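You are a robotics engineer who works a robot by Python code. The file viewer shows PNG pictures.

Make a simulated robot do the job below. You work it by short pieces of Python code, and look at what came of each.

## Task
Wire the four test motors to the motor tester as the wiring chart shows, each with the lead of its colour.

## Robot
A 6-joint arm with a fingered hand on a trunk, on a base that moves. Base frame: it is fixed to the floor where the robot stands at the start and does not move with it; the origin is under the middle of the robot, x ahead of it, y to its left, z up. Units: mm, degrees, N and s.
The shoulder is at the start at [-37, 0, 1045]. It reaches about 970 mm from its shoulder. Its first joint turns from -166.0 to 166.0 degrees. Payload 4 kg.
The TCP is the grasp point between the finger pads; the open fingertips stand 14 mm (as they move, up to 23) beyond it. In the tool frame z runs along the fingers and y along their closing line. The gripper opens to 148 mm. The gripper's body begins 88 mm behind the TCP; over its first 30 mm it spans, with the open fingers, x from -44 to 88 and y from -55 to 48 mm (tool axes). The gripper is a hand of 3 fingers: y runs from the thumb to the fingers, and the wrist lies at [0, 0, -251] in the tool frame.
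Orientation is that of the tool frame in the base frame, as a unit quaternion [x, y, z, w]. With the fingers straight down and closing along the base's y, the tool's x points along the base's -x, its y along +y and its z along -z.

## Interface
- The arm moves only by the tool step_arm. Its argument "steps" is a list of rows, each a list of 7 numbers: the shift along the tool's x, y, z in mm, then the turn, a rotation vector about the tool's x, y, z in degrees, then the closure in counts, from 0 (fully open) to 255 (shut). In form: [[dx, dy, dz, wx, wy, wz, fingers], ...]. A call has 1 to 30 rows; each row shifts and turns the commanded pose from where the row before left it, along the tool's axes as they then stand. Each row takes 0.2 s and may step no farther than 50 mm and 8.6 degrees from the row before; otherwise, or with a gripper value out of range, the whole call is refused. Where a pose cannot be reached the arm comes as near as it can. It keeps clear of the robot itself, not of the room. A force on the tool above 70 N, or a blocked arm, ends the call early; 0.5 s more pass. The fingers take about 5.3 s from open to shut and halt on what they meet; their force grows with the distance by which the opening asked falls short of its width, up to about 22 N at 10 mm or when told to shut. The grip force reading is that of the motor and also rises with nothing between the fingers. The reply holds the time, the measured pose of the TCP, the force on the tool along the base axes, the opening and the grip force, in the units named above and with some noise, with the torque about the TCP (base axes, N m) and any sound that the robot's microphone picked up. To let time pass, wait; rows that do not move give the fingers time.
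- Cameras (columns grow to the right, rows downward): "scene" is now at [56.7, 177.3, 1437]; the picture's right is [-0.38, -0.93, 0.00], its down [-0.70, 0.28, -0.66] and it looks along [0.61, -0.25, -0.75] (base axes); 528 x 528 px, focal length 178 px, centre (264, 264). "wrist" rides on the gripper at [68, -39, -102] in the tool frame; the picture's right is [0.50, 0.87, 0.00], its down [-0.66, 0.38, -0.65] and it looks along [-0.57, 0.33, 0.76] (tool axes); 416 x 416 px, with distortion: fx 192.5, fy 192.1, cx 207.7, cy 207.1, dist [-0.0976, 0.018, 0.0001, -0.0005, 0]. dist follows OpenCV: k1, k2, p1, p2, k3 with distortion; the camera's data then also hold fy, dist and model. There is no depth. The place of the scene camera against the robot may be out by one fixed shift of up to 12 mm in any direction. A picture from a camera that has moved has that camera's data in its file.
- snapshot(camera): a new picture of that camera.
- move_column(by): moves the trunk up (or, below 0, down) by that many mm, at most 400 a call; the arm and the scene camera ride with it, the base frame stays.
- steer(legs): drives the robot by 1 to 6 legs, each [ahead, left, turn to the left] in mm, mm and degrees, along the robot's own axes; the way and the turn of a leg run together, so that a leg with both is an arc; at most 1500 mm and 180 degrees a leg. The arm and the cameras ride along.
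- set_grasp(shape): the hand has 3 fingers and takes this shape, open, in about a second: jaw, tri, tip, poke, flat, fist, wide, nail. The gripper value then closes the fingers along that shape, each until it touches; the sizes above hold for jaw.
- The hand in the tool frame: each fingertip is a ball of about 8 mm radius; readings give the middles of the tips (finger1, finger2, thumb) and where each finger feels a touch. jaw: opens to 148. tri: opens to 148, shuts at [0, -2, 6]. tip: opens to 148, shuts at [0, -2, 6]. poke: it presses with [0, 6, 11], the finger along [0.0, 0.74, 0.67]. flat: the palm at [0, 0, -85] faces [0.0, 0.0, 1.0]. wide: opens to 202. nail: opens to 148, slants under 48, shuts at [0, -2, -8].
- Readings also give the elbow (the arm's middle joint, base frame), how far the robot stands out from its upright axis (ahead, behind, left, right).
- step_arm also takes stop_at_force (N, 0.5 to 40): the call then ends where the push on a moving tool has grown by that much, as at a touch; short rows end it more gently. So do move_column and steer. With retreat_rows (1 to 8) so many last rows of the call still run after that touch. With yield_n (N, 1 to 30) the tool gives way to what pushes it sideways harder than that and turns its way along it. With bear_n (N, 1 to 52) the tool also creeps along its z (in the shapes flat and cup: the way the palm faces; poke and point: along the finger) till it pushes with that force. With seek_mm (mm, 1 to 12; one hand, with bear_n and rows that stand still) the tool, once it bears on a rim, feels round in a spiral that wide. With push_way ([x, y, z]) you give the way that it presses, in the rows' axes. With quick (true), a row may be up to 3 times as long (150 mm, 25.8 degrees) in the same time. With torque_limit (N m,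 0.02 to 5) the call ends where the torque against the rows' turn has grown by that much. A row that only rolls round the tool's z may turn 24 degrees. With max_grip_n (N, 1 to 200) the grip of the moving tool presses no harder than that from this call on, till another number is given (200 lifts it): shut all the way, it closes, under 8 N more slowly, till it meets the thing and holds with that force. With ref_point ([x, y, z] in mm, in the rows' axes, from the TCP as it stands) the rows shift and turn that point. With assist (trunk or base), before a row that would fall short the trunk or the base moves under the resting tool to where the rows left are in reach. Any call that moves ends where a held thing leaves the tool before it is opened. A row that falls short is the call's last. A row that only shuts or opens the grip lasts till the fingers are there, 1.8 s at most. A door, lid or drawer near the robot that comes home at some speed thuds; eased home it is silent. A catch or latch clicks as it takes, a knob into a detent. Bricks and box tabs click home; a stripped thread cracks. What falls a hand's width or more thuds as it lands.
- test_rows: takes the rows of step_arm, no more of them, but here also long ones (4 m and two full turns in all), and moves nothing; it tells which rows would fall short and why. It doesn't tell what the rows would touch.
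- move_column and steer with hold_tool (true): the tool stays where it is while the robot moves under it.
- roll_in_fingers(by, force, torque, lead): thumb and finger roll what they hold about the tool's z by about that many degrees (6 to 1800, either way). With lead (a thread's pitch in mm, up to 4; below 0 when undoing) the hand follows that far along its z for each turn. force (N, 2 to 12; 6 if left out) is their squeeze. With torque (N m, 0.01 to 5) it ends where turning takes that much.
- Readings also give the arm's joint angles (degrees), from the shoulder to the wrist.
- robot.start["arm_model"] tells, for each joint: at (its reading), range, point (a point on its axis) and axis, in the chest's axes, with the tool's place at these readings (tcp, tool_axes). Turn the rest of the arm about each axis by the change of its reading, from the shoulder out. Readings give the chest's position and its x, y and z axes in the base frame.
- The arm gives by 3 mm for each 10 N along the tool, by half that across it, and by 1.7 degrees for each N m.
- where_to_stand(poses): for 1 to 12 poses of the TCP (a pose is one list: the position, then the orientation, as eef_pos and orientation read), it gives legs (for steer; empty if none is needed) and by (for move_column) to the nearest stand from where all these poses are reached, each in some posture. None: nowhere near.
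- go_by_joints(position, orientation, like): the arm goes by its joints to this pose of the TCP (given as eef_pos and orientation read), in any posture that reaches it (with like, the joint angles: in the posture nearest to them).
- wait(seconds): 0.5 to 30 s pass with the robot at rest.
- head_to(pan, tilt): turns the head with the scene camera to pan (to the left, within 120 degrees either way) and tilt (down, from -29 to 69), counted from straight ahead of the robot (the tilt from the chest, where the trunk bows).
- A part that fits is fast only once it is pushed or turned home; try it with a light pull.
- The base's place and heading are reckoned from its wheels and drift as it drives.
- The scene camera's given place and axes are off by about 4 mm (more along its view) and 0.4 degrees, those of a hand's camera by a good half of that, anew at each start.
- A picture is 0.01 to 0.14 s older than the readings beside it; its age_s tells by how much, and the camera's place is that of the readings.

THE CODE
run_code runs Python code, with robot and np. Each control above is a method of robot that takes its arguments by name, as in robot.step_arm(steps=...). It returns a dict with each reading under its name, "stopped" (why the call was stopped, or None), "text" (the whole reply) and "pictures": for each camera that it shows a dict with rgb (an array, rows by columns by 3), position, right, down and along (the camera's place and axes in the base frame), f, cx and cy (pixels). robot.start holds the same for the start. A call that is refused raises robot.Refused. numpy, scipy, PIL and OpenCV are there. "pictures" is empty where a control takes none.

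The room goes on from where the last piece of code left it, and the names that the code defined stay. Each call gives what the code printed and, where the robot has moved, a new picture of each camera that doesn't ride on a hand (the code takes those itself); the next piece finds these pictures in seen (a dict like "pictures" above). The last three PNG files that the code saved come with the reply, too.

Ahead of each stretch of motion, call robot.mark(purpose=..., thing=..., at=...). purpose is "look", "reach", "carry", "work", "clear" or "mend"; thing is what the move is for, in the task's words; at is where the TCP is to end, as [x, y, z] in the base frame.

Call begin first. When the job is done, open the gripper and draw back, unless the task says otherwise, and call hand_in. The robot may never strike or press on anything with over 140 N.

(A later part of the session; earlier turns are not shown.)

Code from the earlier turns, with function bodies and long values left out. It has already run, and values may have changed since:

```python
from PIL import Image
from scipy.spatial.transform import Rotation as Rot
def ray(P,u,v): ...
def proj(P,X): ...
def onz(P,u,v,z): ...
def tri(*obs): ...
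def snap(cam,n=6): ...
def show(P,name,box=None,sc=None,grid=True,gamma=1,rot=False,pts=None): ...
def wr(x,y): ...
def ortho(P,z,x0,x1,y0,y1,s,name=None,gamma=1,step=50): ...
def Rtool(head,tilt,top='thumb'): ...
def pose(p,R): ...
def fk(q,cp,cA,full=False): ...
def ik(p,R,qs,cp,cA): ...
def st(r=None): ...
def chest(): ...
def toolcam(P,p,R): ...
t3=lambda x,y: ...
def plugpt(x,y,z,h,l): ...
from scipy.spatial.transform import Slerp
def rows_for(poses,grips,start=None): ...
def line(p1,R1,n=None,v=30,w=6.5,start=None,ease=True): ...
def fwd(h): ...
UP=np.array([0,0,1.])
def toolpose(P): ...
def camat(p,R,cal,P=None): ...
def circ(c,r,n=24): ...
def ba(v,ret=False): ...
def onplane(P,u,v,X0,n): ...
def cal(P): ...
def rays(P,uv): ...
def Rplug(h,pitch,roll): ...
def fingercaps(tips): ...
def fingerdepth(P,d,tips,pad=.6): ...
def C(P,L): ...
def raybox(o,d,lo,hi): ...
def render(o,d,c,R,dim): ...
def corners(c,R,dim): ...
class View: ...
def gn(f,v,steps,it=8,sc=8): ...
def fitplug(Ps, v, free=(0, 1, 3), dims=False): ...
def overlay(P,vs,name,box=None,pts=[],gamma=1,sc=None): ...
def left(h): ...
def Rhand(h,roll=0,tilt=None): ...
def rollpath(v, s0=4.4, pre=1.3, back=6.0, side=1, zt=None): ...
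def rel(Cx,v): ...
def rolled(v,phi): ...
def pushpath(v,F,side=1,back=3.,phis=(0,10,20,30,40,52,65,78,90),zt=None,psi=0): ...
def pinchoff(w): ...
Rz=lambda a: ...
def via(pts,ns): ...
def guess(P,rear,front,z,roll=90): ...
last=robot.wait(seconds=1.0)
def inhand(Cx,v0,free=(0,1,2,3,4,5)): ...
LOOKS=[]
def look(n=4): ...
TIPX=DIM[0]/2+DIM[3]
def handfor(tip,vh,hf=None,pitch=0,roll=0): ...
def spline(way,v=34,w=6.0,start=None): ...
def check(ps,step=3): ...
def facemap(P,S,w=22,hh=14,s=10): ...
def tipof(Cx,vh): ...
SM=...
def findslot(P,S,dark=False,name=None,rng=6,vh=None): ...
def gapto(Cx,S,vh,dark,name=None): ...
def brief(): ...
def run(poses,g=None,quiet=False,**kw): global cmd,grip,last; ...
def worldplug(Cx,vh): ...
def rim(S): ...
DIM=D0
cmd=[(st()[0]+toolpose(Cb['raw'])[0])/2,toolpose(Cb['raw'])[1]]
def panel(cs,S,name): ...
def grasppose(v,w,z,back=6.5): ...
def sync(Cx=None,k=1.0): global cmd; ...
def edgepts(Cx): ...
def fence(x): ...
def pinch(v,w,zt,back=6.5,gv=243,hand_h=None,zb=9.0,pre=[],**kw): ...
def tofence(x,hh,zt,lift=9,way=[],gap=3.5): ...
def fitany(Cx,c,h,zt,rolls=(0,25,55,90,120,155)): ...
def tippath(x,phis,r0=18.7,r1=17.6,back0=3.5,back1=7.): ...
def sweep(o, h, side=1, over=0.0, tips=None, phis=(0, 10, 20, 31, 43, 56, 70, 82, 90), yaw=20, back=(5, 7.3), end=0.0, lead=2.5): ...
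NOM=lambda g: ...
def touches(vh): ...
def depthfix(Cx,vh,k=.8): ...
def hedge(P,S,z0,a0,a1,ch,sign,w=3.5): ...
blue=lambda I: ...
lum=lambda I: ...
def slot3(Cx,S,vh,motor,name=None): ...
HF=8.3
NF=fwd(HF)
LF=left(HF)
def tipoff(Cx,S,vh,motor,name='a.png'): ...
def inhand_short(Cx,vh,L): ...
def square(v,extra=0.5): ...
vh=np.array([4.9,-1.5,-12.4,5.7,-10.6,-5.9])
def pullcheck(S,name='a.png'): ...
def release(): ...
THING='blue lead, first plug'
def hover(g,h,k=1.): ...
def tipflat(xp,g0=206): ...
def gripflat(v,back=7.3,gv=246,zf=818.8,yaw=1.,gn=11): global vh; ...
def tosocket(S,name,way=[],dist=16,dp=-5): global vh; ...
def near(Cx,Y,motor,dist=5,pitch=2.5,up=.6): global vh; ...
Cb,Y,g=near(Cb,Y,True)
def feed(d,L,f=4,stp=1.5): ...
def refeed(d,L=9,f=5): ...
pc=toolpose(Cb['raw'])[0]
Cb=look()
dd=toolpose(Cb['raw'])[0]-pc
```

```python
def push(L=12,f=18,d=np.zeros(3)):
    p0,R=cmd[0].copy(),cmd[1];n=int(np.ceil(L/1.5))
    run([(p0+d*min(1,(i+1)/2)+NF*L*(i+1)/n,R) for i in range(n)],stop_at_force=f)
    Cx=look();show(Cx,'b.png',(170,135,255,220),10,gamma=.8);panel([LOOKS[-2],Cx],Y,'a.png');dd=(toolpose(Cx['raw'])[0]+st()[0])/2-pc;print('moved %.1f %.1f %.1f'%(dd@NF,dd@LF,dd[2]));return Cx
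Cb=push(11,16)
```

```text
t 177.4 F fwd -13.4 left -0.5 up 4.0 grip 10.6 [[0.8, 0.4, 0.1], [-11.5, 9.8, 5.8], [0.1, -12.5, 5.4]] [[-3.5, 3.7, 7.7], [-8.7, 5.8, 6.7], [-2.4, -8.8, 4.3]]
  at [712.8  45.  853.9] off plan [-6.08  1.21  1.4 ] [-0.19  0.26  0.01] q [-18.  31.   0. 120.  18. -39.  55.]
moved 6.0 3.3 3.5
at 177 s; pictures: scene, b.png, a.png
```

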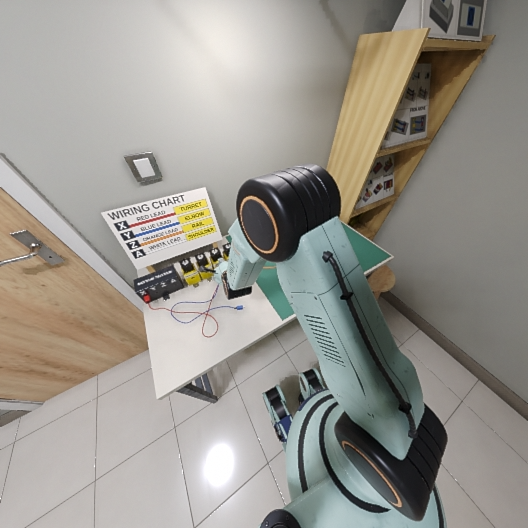

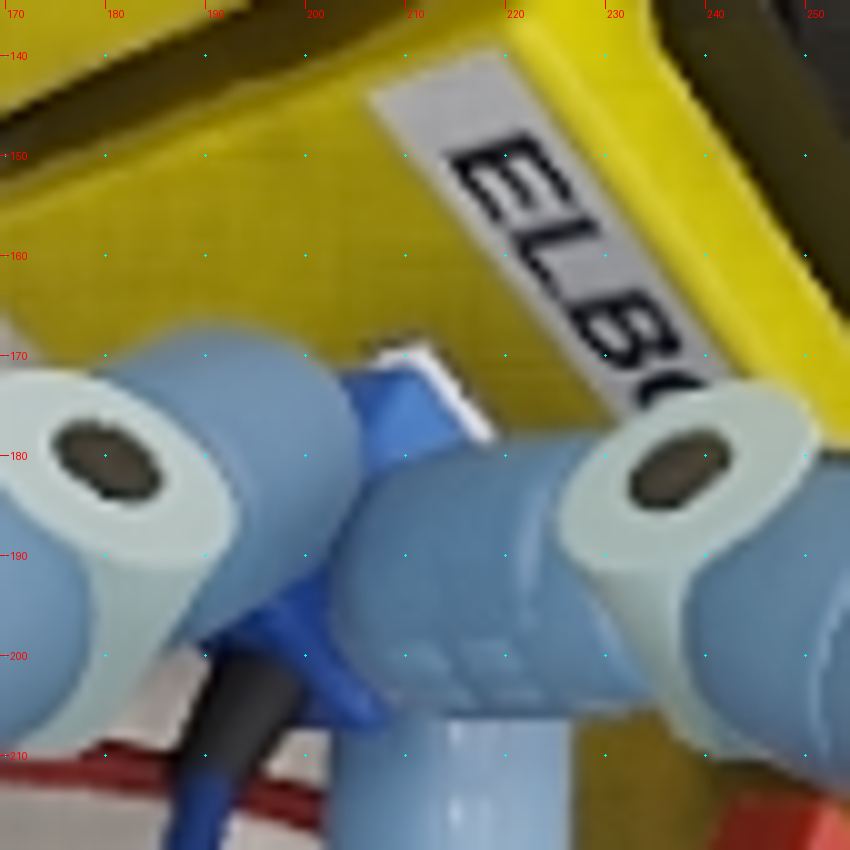

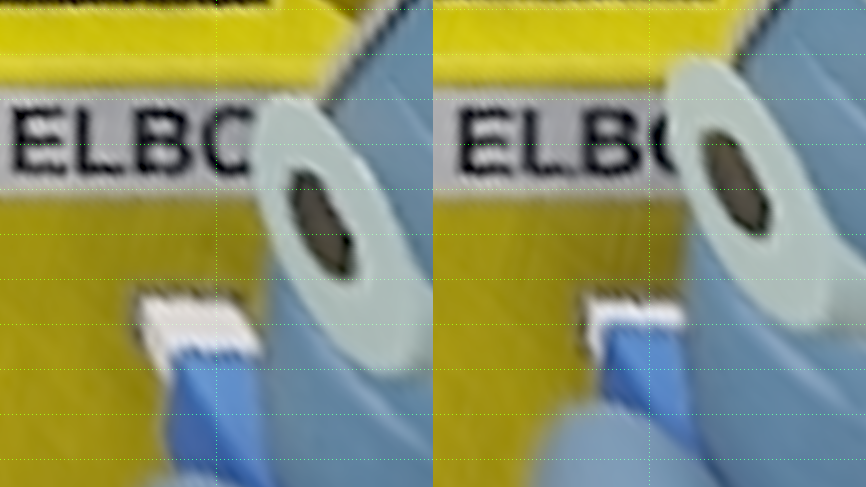

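```python
for L in (4,5): v5=inhand_short(Cb,vh,L)
overlay(inhand(Cb,vh,free=(0,))[0],[v5],'a.png',box=(170,145,245,220),gamma=.8)
```

```text
L 4 [  4.99  -1.67 -11.2    7.91   4.56 -17.63] 16.6 angles [ 10.06  13.36 -13.97]
L 5 [  6.01  -2.67 -11.2   11.76  14.59  -3.04] 17.2 angles [13.43 23.6   0.19]
at 177 s; pictures: c.png, a.png
```

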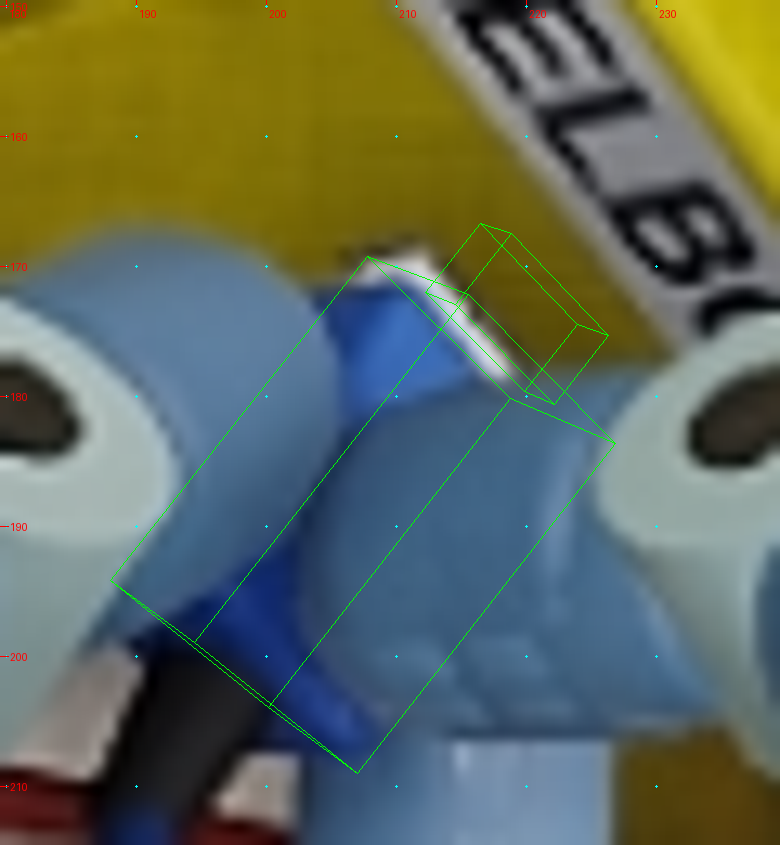

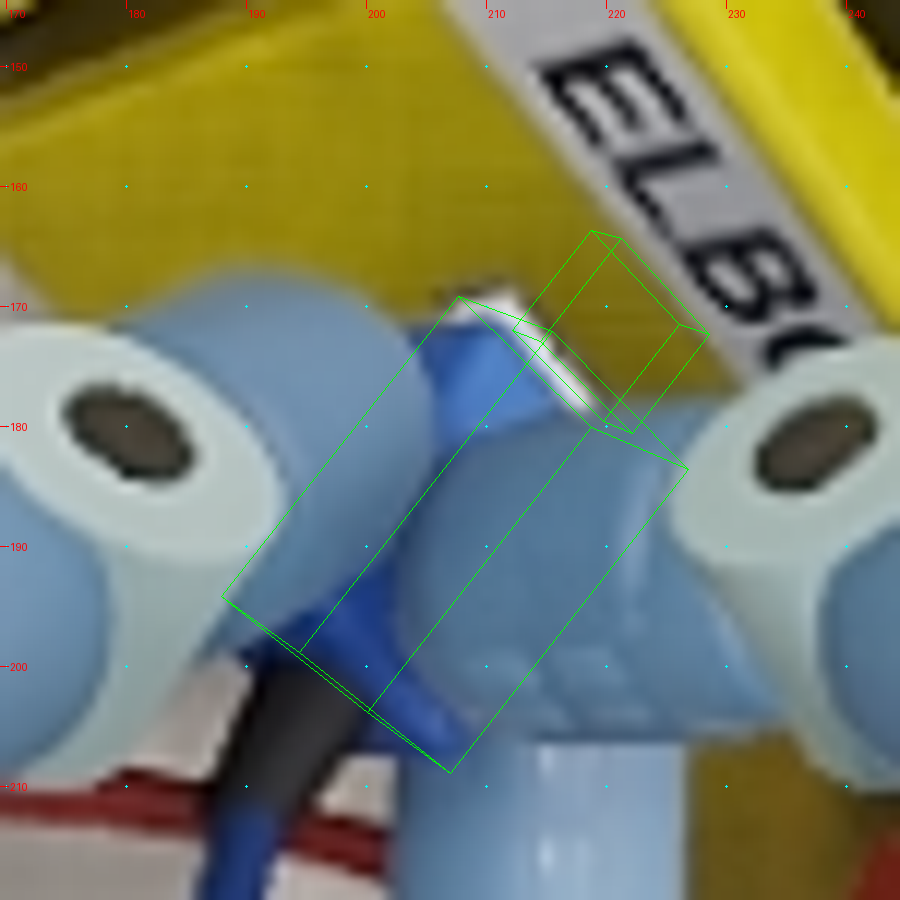

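```python
Cb=push(6,8,d=-1.2*UP)
```

```text
t 178.6 F fwd -14.9 left -0.4 up 6.5 grip 11.2 [[-0.1, 0.4, -2.1], [-10.4, 9.8, 5.9], [0.0, -14.6, 5.3]] [[-6.1, 2.5, 6.0], [-8.3, 4.7, 6.0], [-2.4, -8.4, 5.1]]
  at [720.2  44.1 852.9] off plan [-4.62 -0.55  1.6 ] [-0.21  0.13 -0.13] q [-18.  31.   0. 119.  18. -38.  55.]
moved 13.4 2.0 3.0
at 179 s; pictures: scene, b.png, a.png
```

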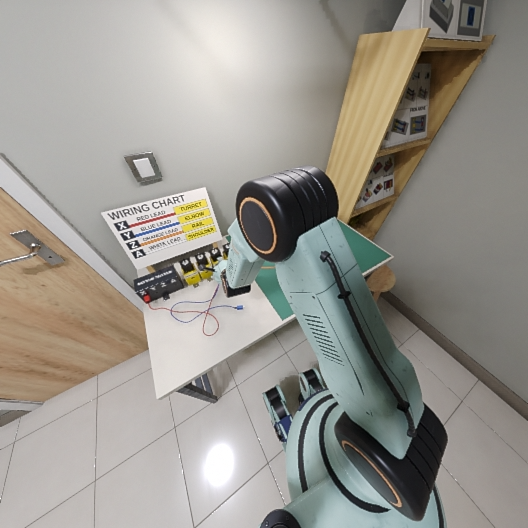

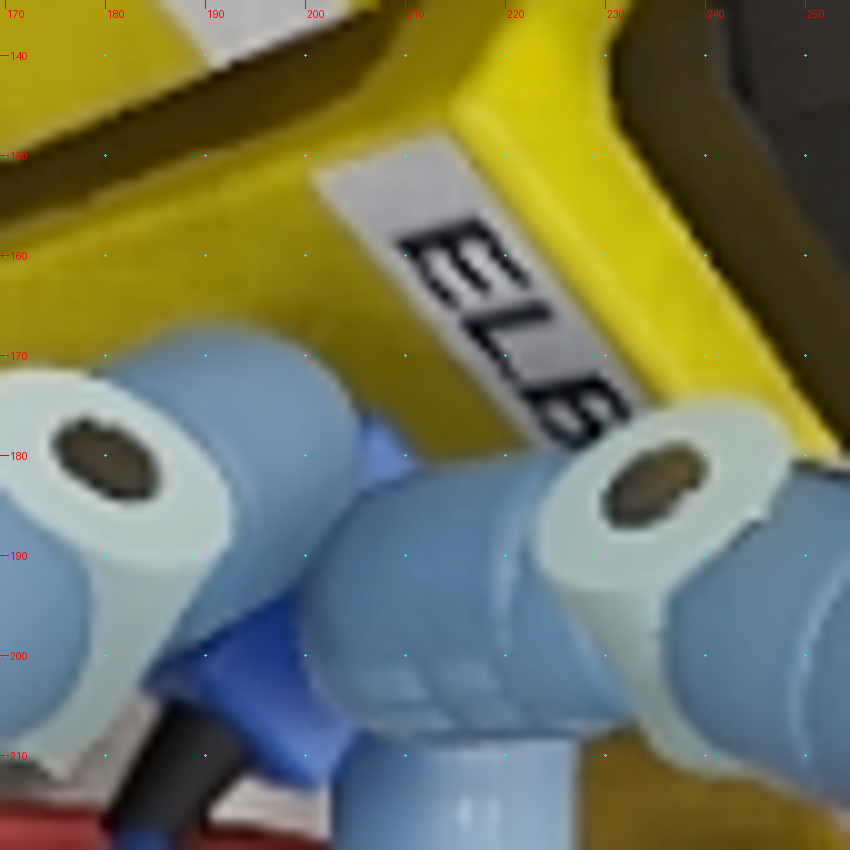

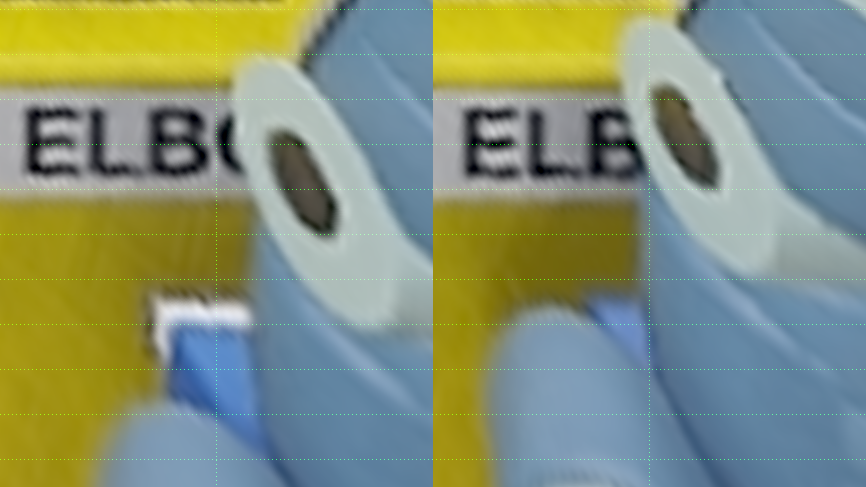

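```python
run([(cmd[0]-1.0*NF+.5*UP,cmd[1]),(cmd[0]-1.0*NF+.5*UP,cmd[1])],255,max_grip_n=200)
Cb=push(5,8)
```

```text
t 179.5 F fwd -9.5 left 0.2 up 5.6 grip 21.9 [[-1.8, -0.6, -1.7], [-4.9, 10.9, 4.3], [0.3, -12.6, 4.7]] [[-4.9, 0.2, 5.1], [-3.7, 7.9, 9.4], [-1.8, -8.2, 5.1]]
  at [720.6  43.4 853.7] off plan [-3.23 -1.11  1.9 ] [-0.26  0.14 -0.03] q [-18.  31.   0. 119.  18. -38.  55.]
t 181.2 F fwd -5.6 left 1.5 up 5.1 grip 21.6 [[-2.2, -0.6, -2.0], [-3.7, 10.3, 4.0], [0.3, -12.6, 4.7]] [[-5.1, -0.7, 4.0], [-4.2, 7.4, 9.6], [-2.4, -7.5, 5.1]]
   >> stopped in row 4: the force on the tool changed by as much as was asked; the commanded pose now lies on the row's line, as far along as the tool got
  at [720.5  43.4 853.8] off plan [-8.28 -1.83  2.  ] [-0.26  0.2  -0.57] q [-18.  31.   0. 119.  19. -38.  54.]
moved 14.4 1.5 3.9
at 181 s; pictures: scene, b.png, a.png
```

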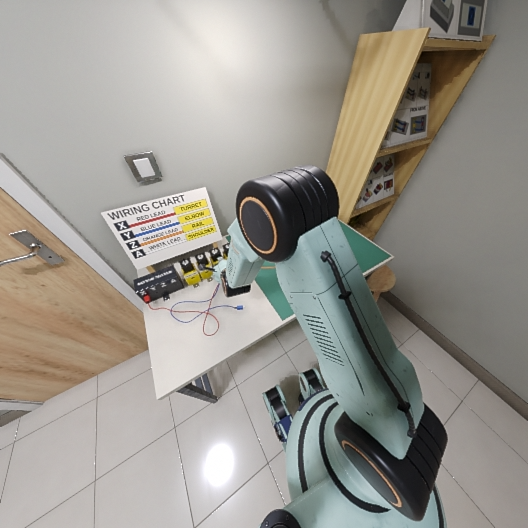

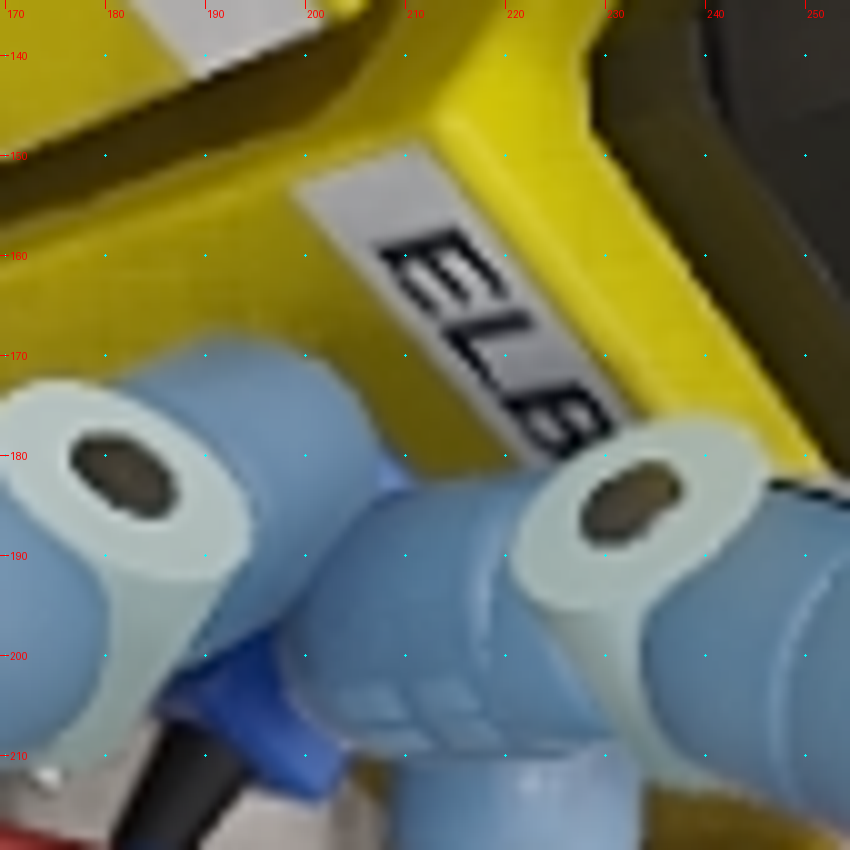

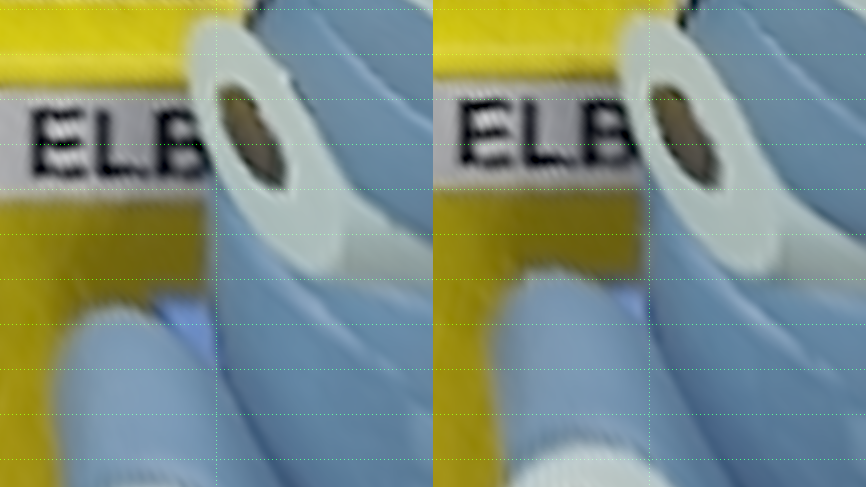

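```python
R=cmd[1];p0=cmd[0].copy()
face=pc+(R@Rhand(0).T)@np.array([5.9+1.5+TIPX,0,0]);print('face by touch',(face-Y)@NF)
Yc=np.array([733.6,44.3,840.15]);cen=Yc-(2.1+DIM[0]/2)*NF
m=np.array([-5.9,-2.6,5.6]);g=cen-8*NF+.5*UP-R@m
g+=LF*((np.array([708.,42.4,0])-g)@LF)   # same side position as when the blade went in
print(g,g-p0)
robot.mark(purpose='mend',thing=THING+' (grip anew at its rear)',at=g.tolist())
run([(p0,R)],212)
run([(p0+.55*(g-p0)+1*UP,R),(g,R)],212,quiet=True)
Cb=look();show(Cb,'c.png',(160,135,255,230),9,gamma=.8);print(toolpose(Cb['raw'])[0]-g,st()[0]-g)
vv,e=fitplug([Cb],np.r_[cen,HF,0,0],free=(0,1,3,4,5));print(vv,e);rel(Cb,vv);panel([Cb],Y,'a.png')
```

```text
face by touch -0.810487406388987
[710.67  42.79 849.11] [-9.83 -0.61 -4.69]
t 185.6 F fwd -3.7 left 1.0 up 2.9 grip 0.0 [[10.6, 6.1, 1.6], [-10.1, 9.7, 3.4], [0.2, -21.0, 5.9]] [[17.3, 5.0, 8.1], [-10.2, 5.2, 12.2], None]
  at [717.3  44.1 856.8] off plan [-3.2  0.7  3. ] [-0.36  0.11 -0.09] q [-18.  31.   0. 120.  18. -38.  54.]
[-4.33  0.93 -2.89] [-1.77  0.61 -1.21]
[717.82  44.44 840.15   7.87   9.08  -2.33] 10.3
f1 fwd 7.0 left -1.5 up 62.0
f2 fwd -13.7 left -15.3 up 32.7
th fwd -10.7 left 20.0 up 35.9
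at 187 s; pictures: scene, c.png, a.png
```

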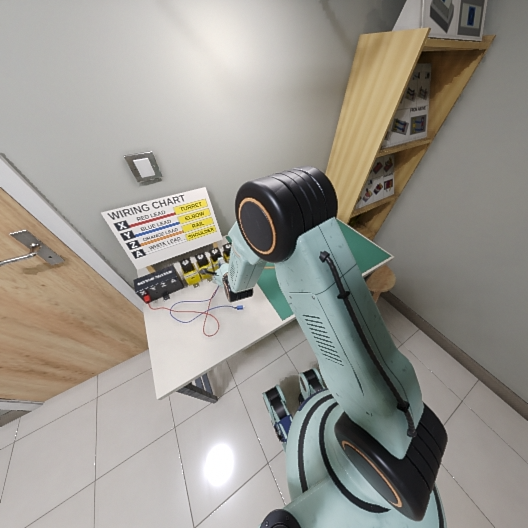

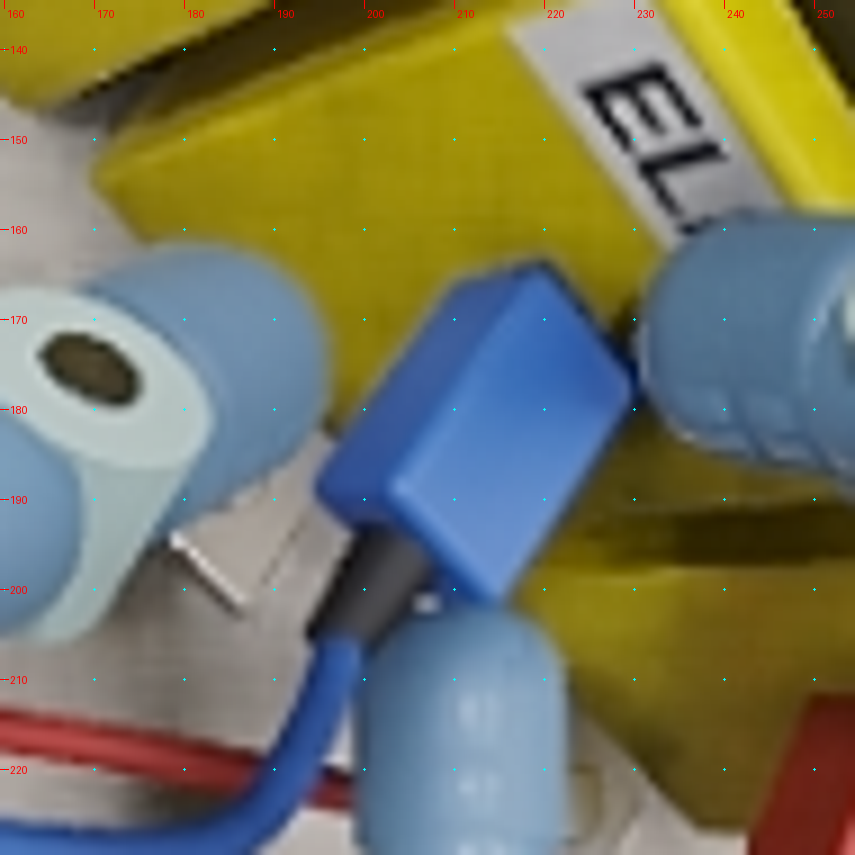

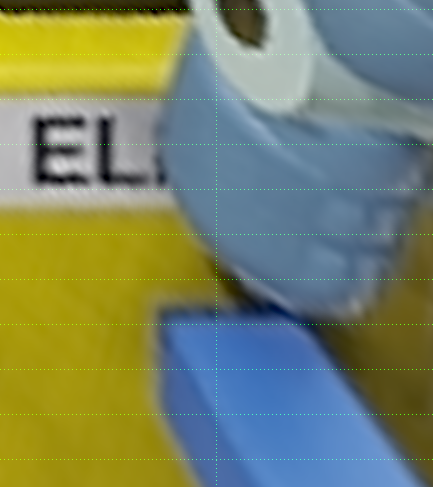

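```python
p0,R=cmd[0].copy(),cmd[1];pm=p0+R@m
A=Rot.from_rotvec(LF*-7,degrees=True).as_matrix();R1=A@Rot.from_rotvec(NF*-3,degrees=True).as_matrix()@R
print(Rot.from_matrix(R@Rhand(0).T).as_euler('ZYX',degrees=True),Rot.from_matrix(R1@Rhand(0).T).as_euler('ZYX',degrees=True))
g1=pm+3.5*NF-1*LF-R1@m;piv=Yc+2*NF;g2=piv+A.T@(g1-piv);R2=A.T@R1
run([((p0+g1)/2,Slerp([0,1],Rot.from_matrix([R,R1]))(.6).as_matrix()),(g1,R1),(g1,R1),(g1,R1),(g1,R1),(g2,R2),(g2,R2),(g2,R2)],[220,220]+[250]*6,max_grip_n=17)
Cb=look();show(Cb,'b.png',(160,135,255,230),9,gamma=.8);panel([LOOKS[-2],Cb],Y,'a.png');print(g2-g1)
```

```text
[ 2.53 -8.67  5.06] [  2.85 -15.93   2.71]
t 189.0 F fwd -6.6 left 0.1 up 2.4 grip 16.8 [[6.8, 3.5, 0.7], [-11.2, 9.1, 3.8], [-0.3, -12.8, 4.3]] [[2.0, 6.0, 8.5], [-8.6, 3.6, 3.9], [-2.0, -9.0, 4.6]]
  at [713.7  44.2 849.5] off plan [-0.72  1.43 -2.06] [-0.05 -0.06  0.13] q [-19.  32.   0. 120.  21. -40.  51.]
[1.22 0.18 2.67]
at 189 s; pictures: scene, b.png, a.png
```

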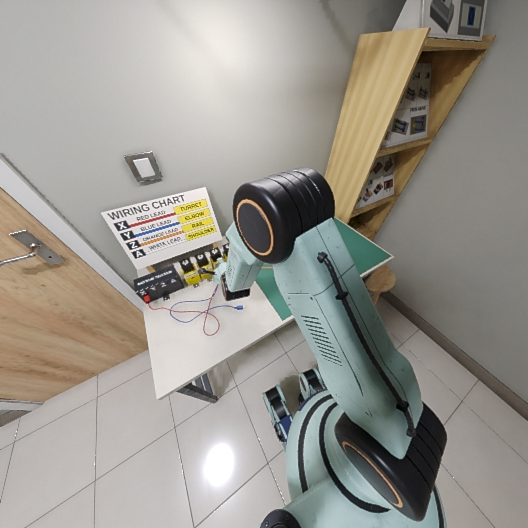

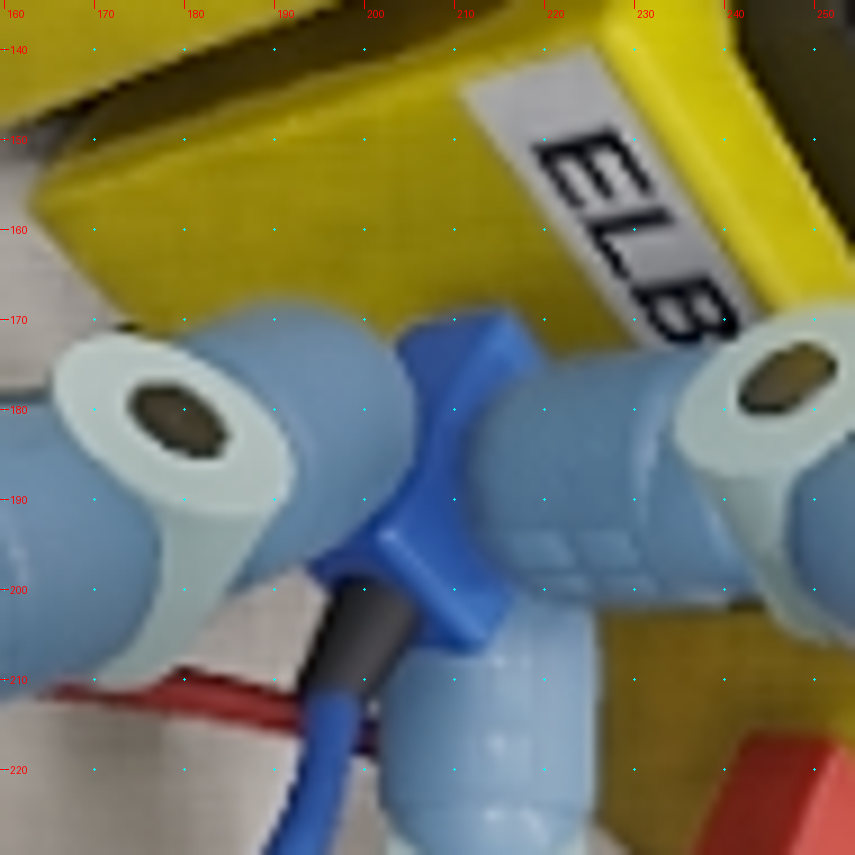

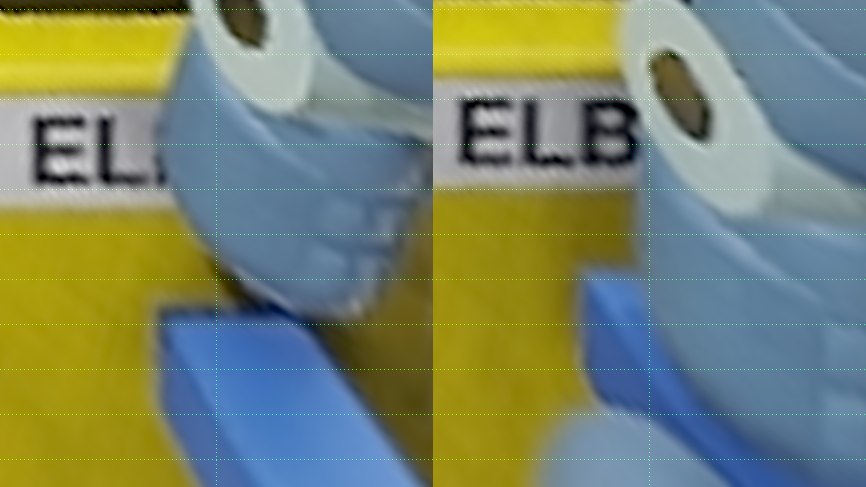

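```python
robot.mark(purpose='work',thing=THING+' (push into the ELBOW socket)',at=(cmd[0]+3*NF).tolist())
Cb=push(7,15,d=1.0*UP)
```

```text
t 190.5 F fwd -15.0 left -0.0 up 2.3 grip 16.7 [[4.6, 3.5, -0.2], [-11.2, 9.1, 3.8], [-0.3, -12.8, 4.3]] [[1.0, 5.6, 8.0], [-8.4, 5.6, 3.5], [-1.4, -8.9, 4.8]]
  at [717.4  44.  850.8] off plan [-3.95  0.22 -1.76] [-0.23  0.31  0.26] q [-19.  32.   0. 119.  21. -39.  50.]
moved 11.2 2.3 0.5
at 191 s; pictures: scene, b.png, a.png
```

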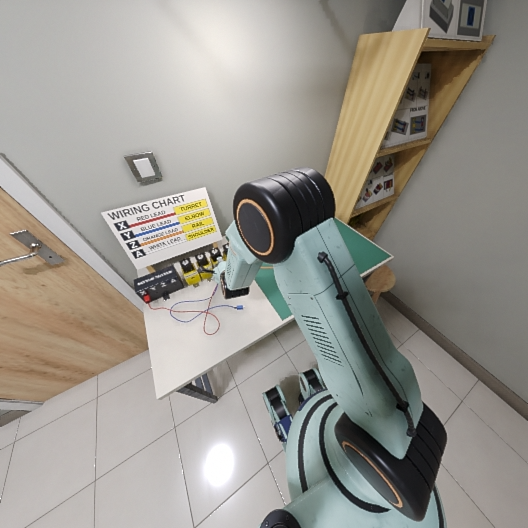

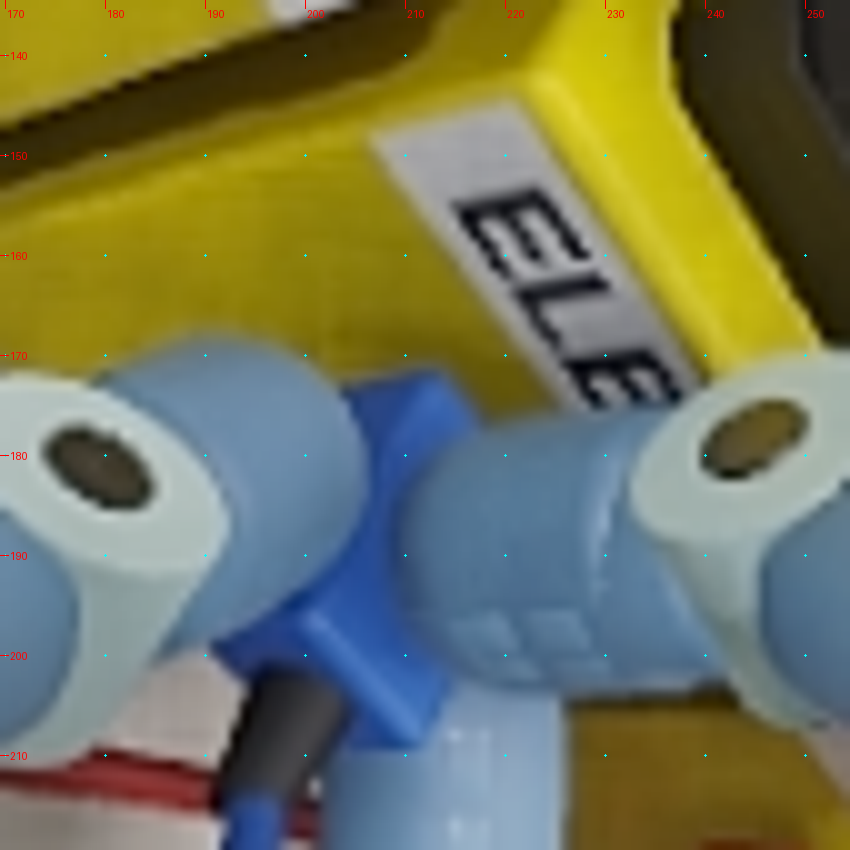

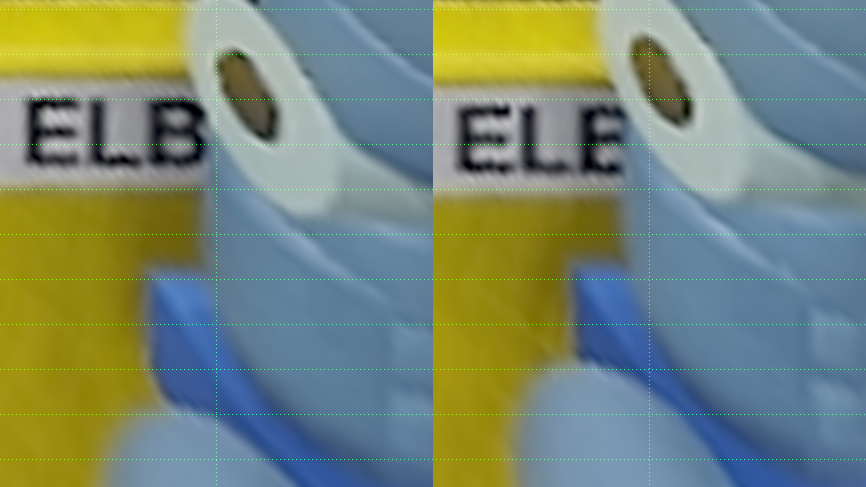

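```python
print(last['text'])
for i,c in enumerate(LOOKS[-24:]):
    L=c['L'];F=np.array(L.get('mean force') or L['force']);print(i-24,round(L['time_s'],1),np.round(L['eef_pos'],1),np.round([F@NF,F@LF,F[2]],1),L['finger_force'],[l for l in L['text'].split('\n') if 'heard' in l])
```

```text
time_s: 190.5
eef_pos: [717.4, 44.0, 850.8]
orientation: [0.845, 0.247, 0.465, 0.095]
force: [-14.9, -2.1, 2.3]
moment: [-0.01, 0.02, 0.0]
finger_gap: 18.9
finger_force: 16.7
shape: tip
fingertips: [[4.6, 3.5, -0.2], [-11.2, 9.1, 3.8], [-0.3, -12.8, 4.3]]
touch: [[1.0, 5.6, 8.0], [-8.4, 5.6, 3.5], [-1.4, -8.9, 4.8]]
joint angles: [-18.9, 31.6, 0.0, 119.1, 21.2, -39.0, 50.2]
elbow: [372.4, -36.8, 1300.6]
joints allow a turn about the tool's z of: [120.0, -220.0]
trunk travel left (down, up): [-196.0, 120.0]
robot x, y, heading: [139.1, -108.4, -0.6]
stands out: [592.0, 310.0, 355.0, 260.0]
chest position: [74.0, -109.7, 1051.8]
chest axes: [[0.9839, -0.0053, -0.1787], [0.0055, 1.0, 0.0003], [0.1787, -0.0013, 0.9839]]
head pan, tilt: [-22.2, 48.9]
-24 129.3 [718.6 -17.6 856.4] [-4.5  0.3  1.7] 21.9 []
-23 131.9 [720.9 -18.  853.1] [-3.   0.9  1.2] 21.9 []
-22 133.6 [724.  -16.8 853.1] [-16.    2.1   3.8] 21.7 ['heard: snap']
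-21 135.1 [722.2 -17.2 854.8] [ 2.3  0.5 -2.8] 21.9 []
-20 141.9 [580.4  39.  844.2] [-0.8 -0.3 -0.2] 0.0 []
-19 141.9 [580.4  39.  844.2] [-0.8 -0.3 -0.2] 0.0 []
-18 150.5 [609.7 -68.1 819.1] [ 0.5 -0.   1.1] 0.0 []
-17 156.3 [609.3 -85.1 821.9] [-0.6 -0.6 -0.4] 0.1 []
-16 158.2 [605.8 -85.1 820.7] [ 0.8 -0.1  1.8] 7.1 []
-15 160.2 [597.7 -84.  822.1] [ 0.6 -1.1  3.1] 0.0 []
-14 163.4 [598.7 -86.3 822.2] [ 2.4 -0.   7.5] 22.2 []
-13 164.3 [597.1 -84.1 832.8] [ 1.   0.2 -0.7] 0.7 []
-12 166.5 [597.2 -84.1 832.8] [ 0.   0.1 -0. ] 0.0 []
-11 169.0 [594.2 -86.3 821.3] [ 0.1 -0.   0.2] 10.5 []
-10 171.1 [689.3  40.7 851.5] [-0.2 -0.2 -0.3] 10.5 []
-9 172.2 [703.6  39.  851.9] [ 0.3 -0.7 -0.5] 10.8 []
-8 173.8 [706.   39.8 849.2] [-1.2 -0.   0.1] 11.1 []
-7 175.5 [708.   42.2 852.5] [-2.1 -0.1  0.7] 11.3 []
-6 177.4 [712.8  45.  853.9] [-13.4  -0.5   4. ] 10.6 []
-5 178.6 [720.2  44.1 852.9] [-14.9  -0.4   6.5] 11.2 []
-4 181.2 [720.5  43.4 853.8] [-5.6  1.5  5.1] 21.6 []
-3 186.8 [708.9  43.4 847.9] [-9.9  2.5 -0.2] 0.0 []
-2 189.0 [713.7  44.2 849.5] [-6.6  0.2  2.4] 16.8 []
-1 190.5 [717.4  44.  850.8] [-15.    0.1   2.3] 16.7 []
at 191 s; pictures: none, as the robot has not moved
```

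```python
ST=np.r_[SM['TURRET'][:2],840.15]+1.5*NF
ims=[facemap(c,s+9*UP,w=16,hh=24,s=12) for c,s in ((LOOKS[-23],ST),(LOOKS[-22],ST),(LOOKS[-21],ST),(LOOKS[-1],Y))]
I=(255*(np.clip(np.hstack(ims),0,255)/255)**.7).astype(np.uint8);I[12::60,::4,1]=255;Image.fromarray(I).save('a.png')
show(LOOKS[-22],'b.png',(170,135,255,220),10,gamma=.8)
```

```text
at 191 s; pictures: a.png, b.png
```

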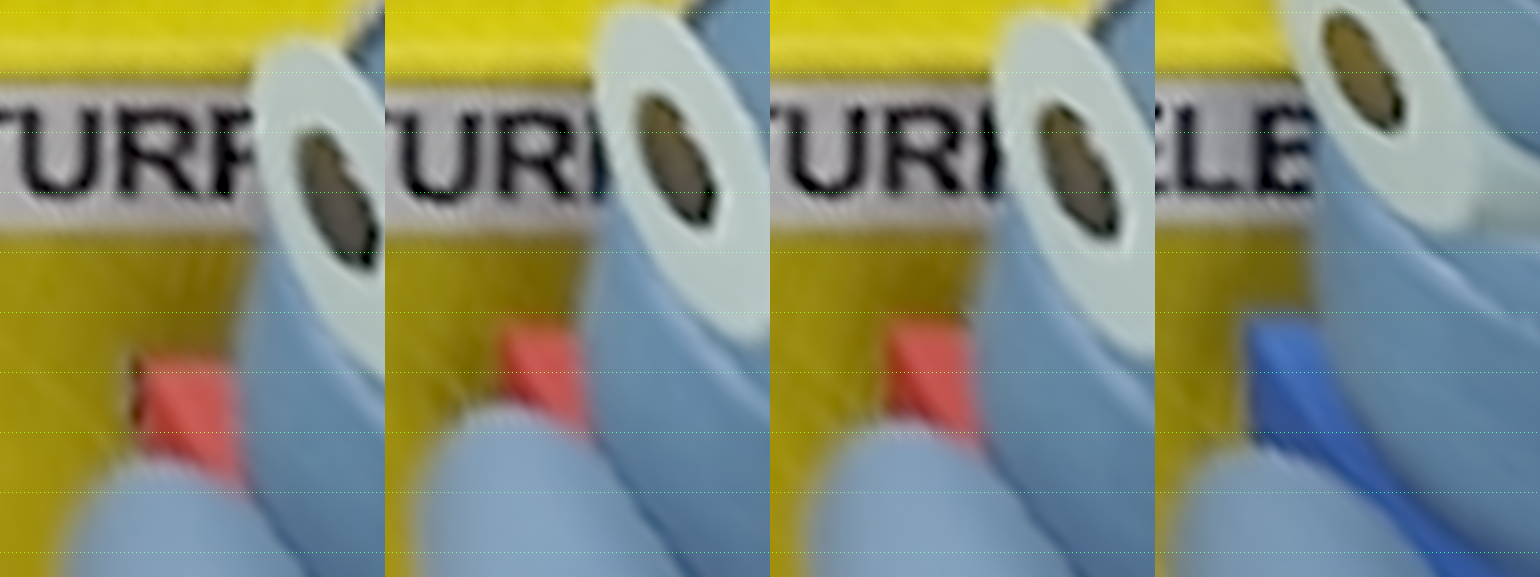

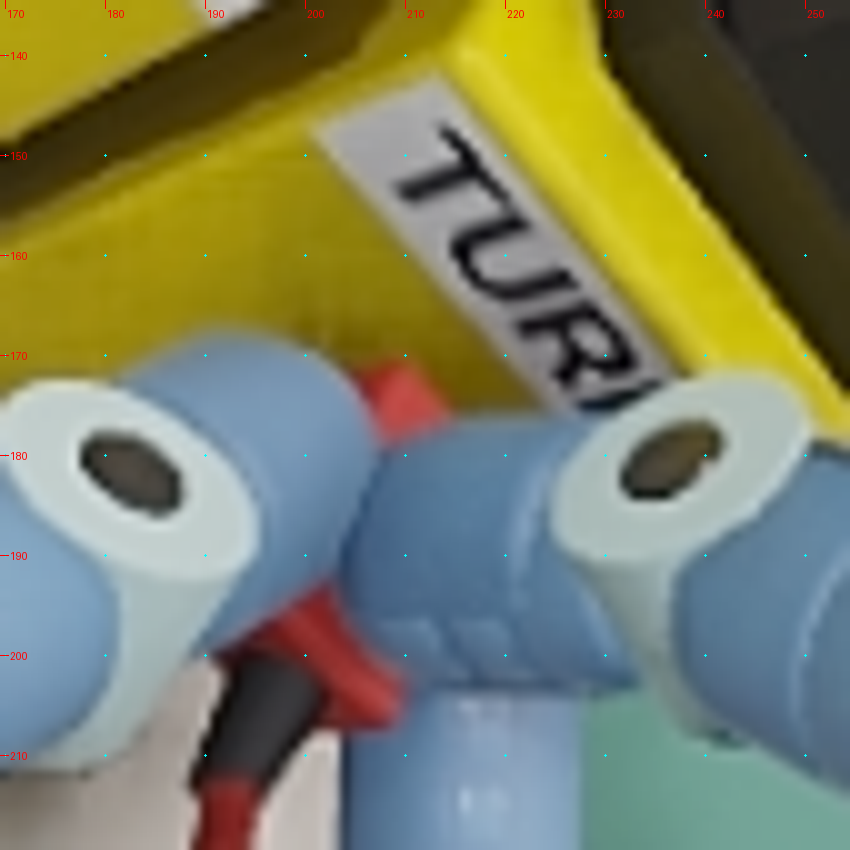

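```python
Cb=push(3.5,7,d=.4*UP)
print('pull',pullcheck(Y));show(LOOKS[-1],'b.png',(170,135,255,220),10,gamma=.8)
```

```text
t 191.5 F fwd -16.2 left 0.0 up 2.9 grip 17.0 [[4.5, 3.6, -1.7], [-11.2, 9.1, 3.8], [-0.3, -12.8, 4.3]] [[-1.0, 3.5, 7.2], [-9.6, 4.6, 3.6], [-2.1, -9.1, 4.0]]
  at [719.7  43.9 850.4] off plan [-5.11 -0.39 -2.56] [-0.23  0.31  0.26] q [-19.  32.   0. 119.  21. -39.  50.]
moved 13.5 2.1 0.6
t 192.6 F fwd 0.9 left 0.2 up -0.7 grip 11.6 [[4.9, 3.5, -0.3], [-10.9, 10.2, 4.9], [-0.7, -13.3, 4.1]] [[-1.6, 4.8, 8.0], [-8.1, 4.5, 3.9], [-1.9, -8.6, 5.1]]
  at [717.5  45.3 851.5] off plan [ 2.94  2.46 -2.43] [-0.09 -0.09 -0.02] q [-19.  31.   0. 120.  21. -40.  51.]
pull 0.9495495763930931
at 193 s; pictures: scene, a.png, b.png
```

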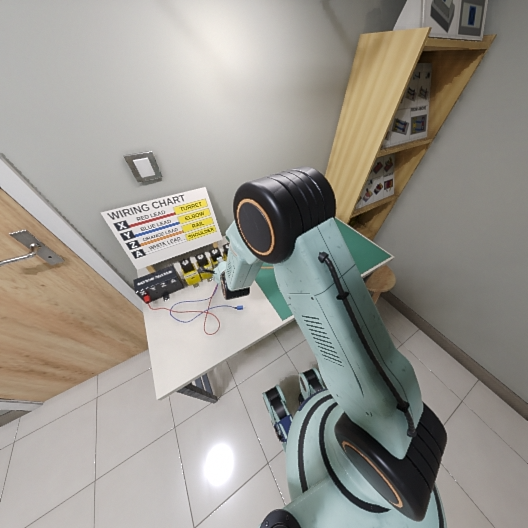

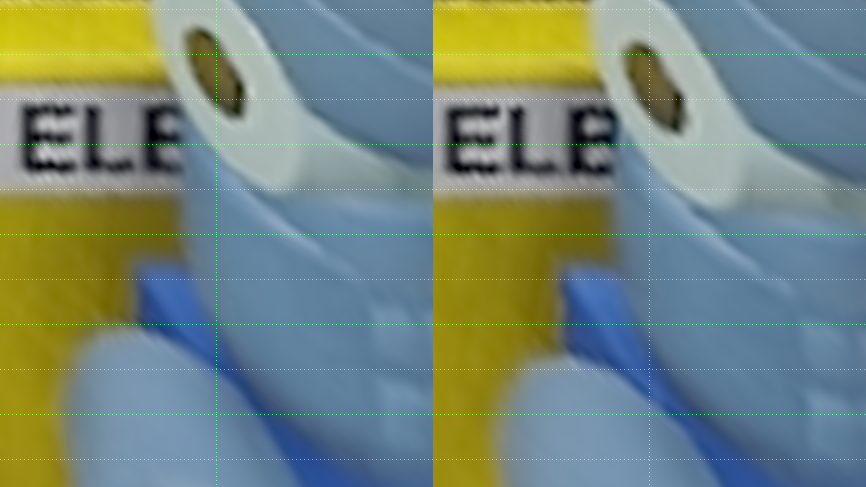

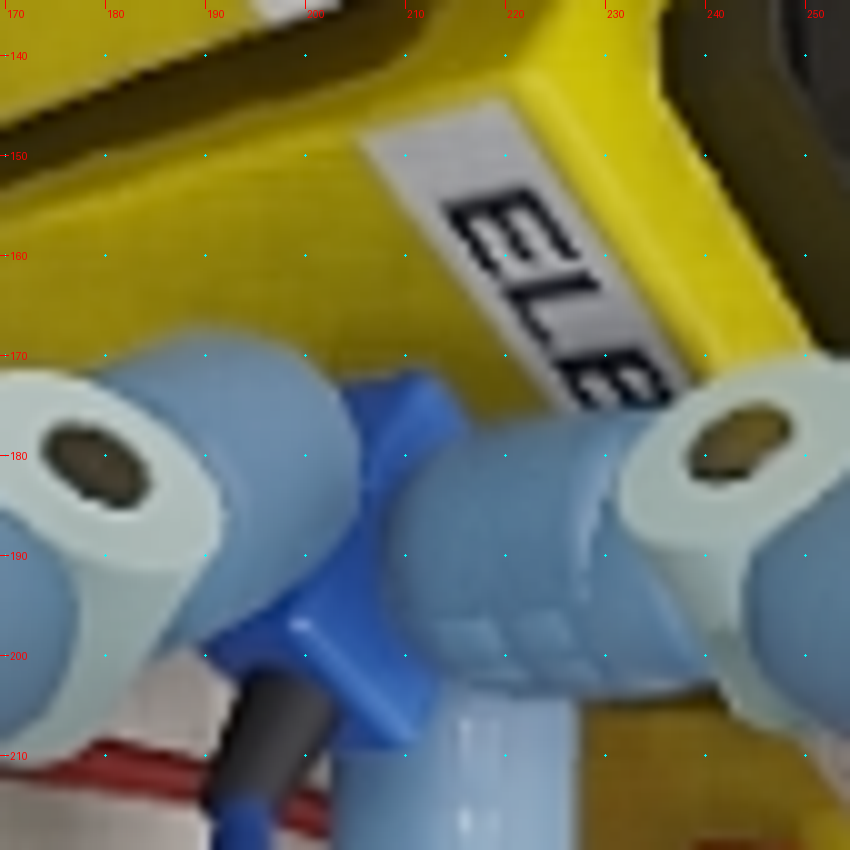

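```python
p0,R=cmd[0].copy(),cmd[1]
run([(p0-2.6*NF,R)]*4)
Cb=look();panel([LOOKS[-2],Cb],Y,'a.png')
```

```text
t 193.5 F fwd 4.4 left 0.6 up -0.1 grip 17.2 [[5.8, 2.7, 1.2], [-10.3, 10.2, 4.1], [0.0, -11.9, 4.5]] [[-0.1, 4.6, 9.6], [-8.0, 4.9, 5.1], [-2.4, -9.3, 5.3]]
  at [718.2  44.6 852.2] off plan [ 6.21  2.14 -1.73] [-0.05 -0.06  0.13] q [-19.  31.   0. 120.  21. -40.  51.]
at 194 s; pictures: scene, a.png
```

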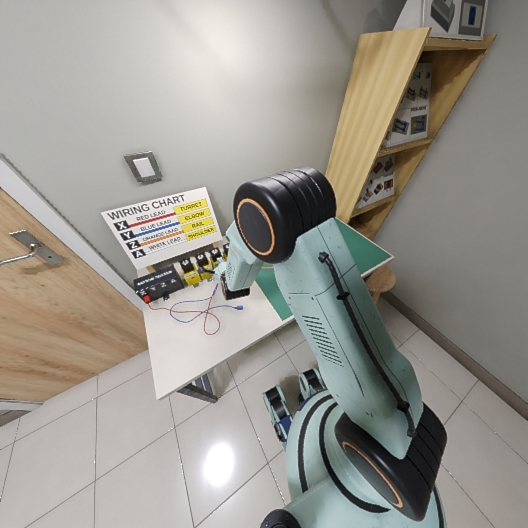

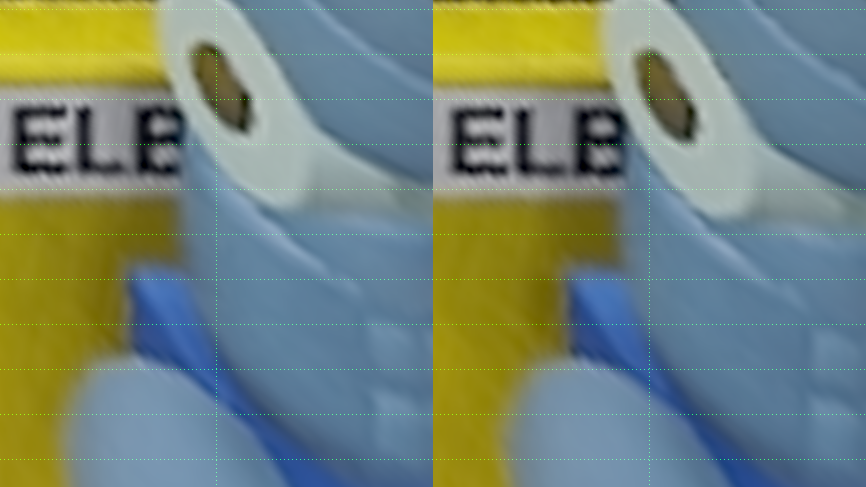

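```python
Sc=snap('scene',4);ortho(Sc,806,420,760,-150,420,2,'a.png');show(Sc,'b.png',(130,220,330,400),5)
b2=guess(LOOKS[-22],(222,220),(229,207),813.5);print(b2, LOOKS[-22]['L']['time_s'])
```

```text
[532.91  21.62 806.75 -78.87   0.    90.  ] 141.9
at 194 s; pictures: a.png, b.png
```

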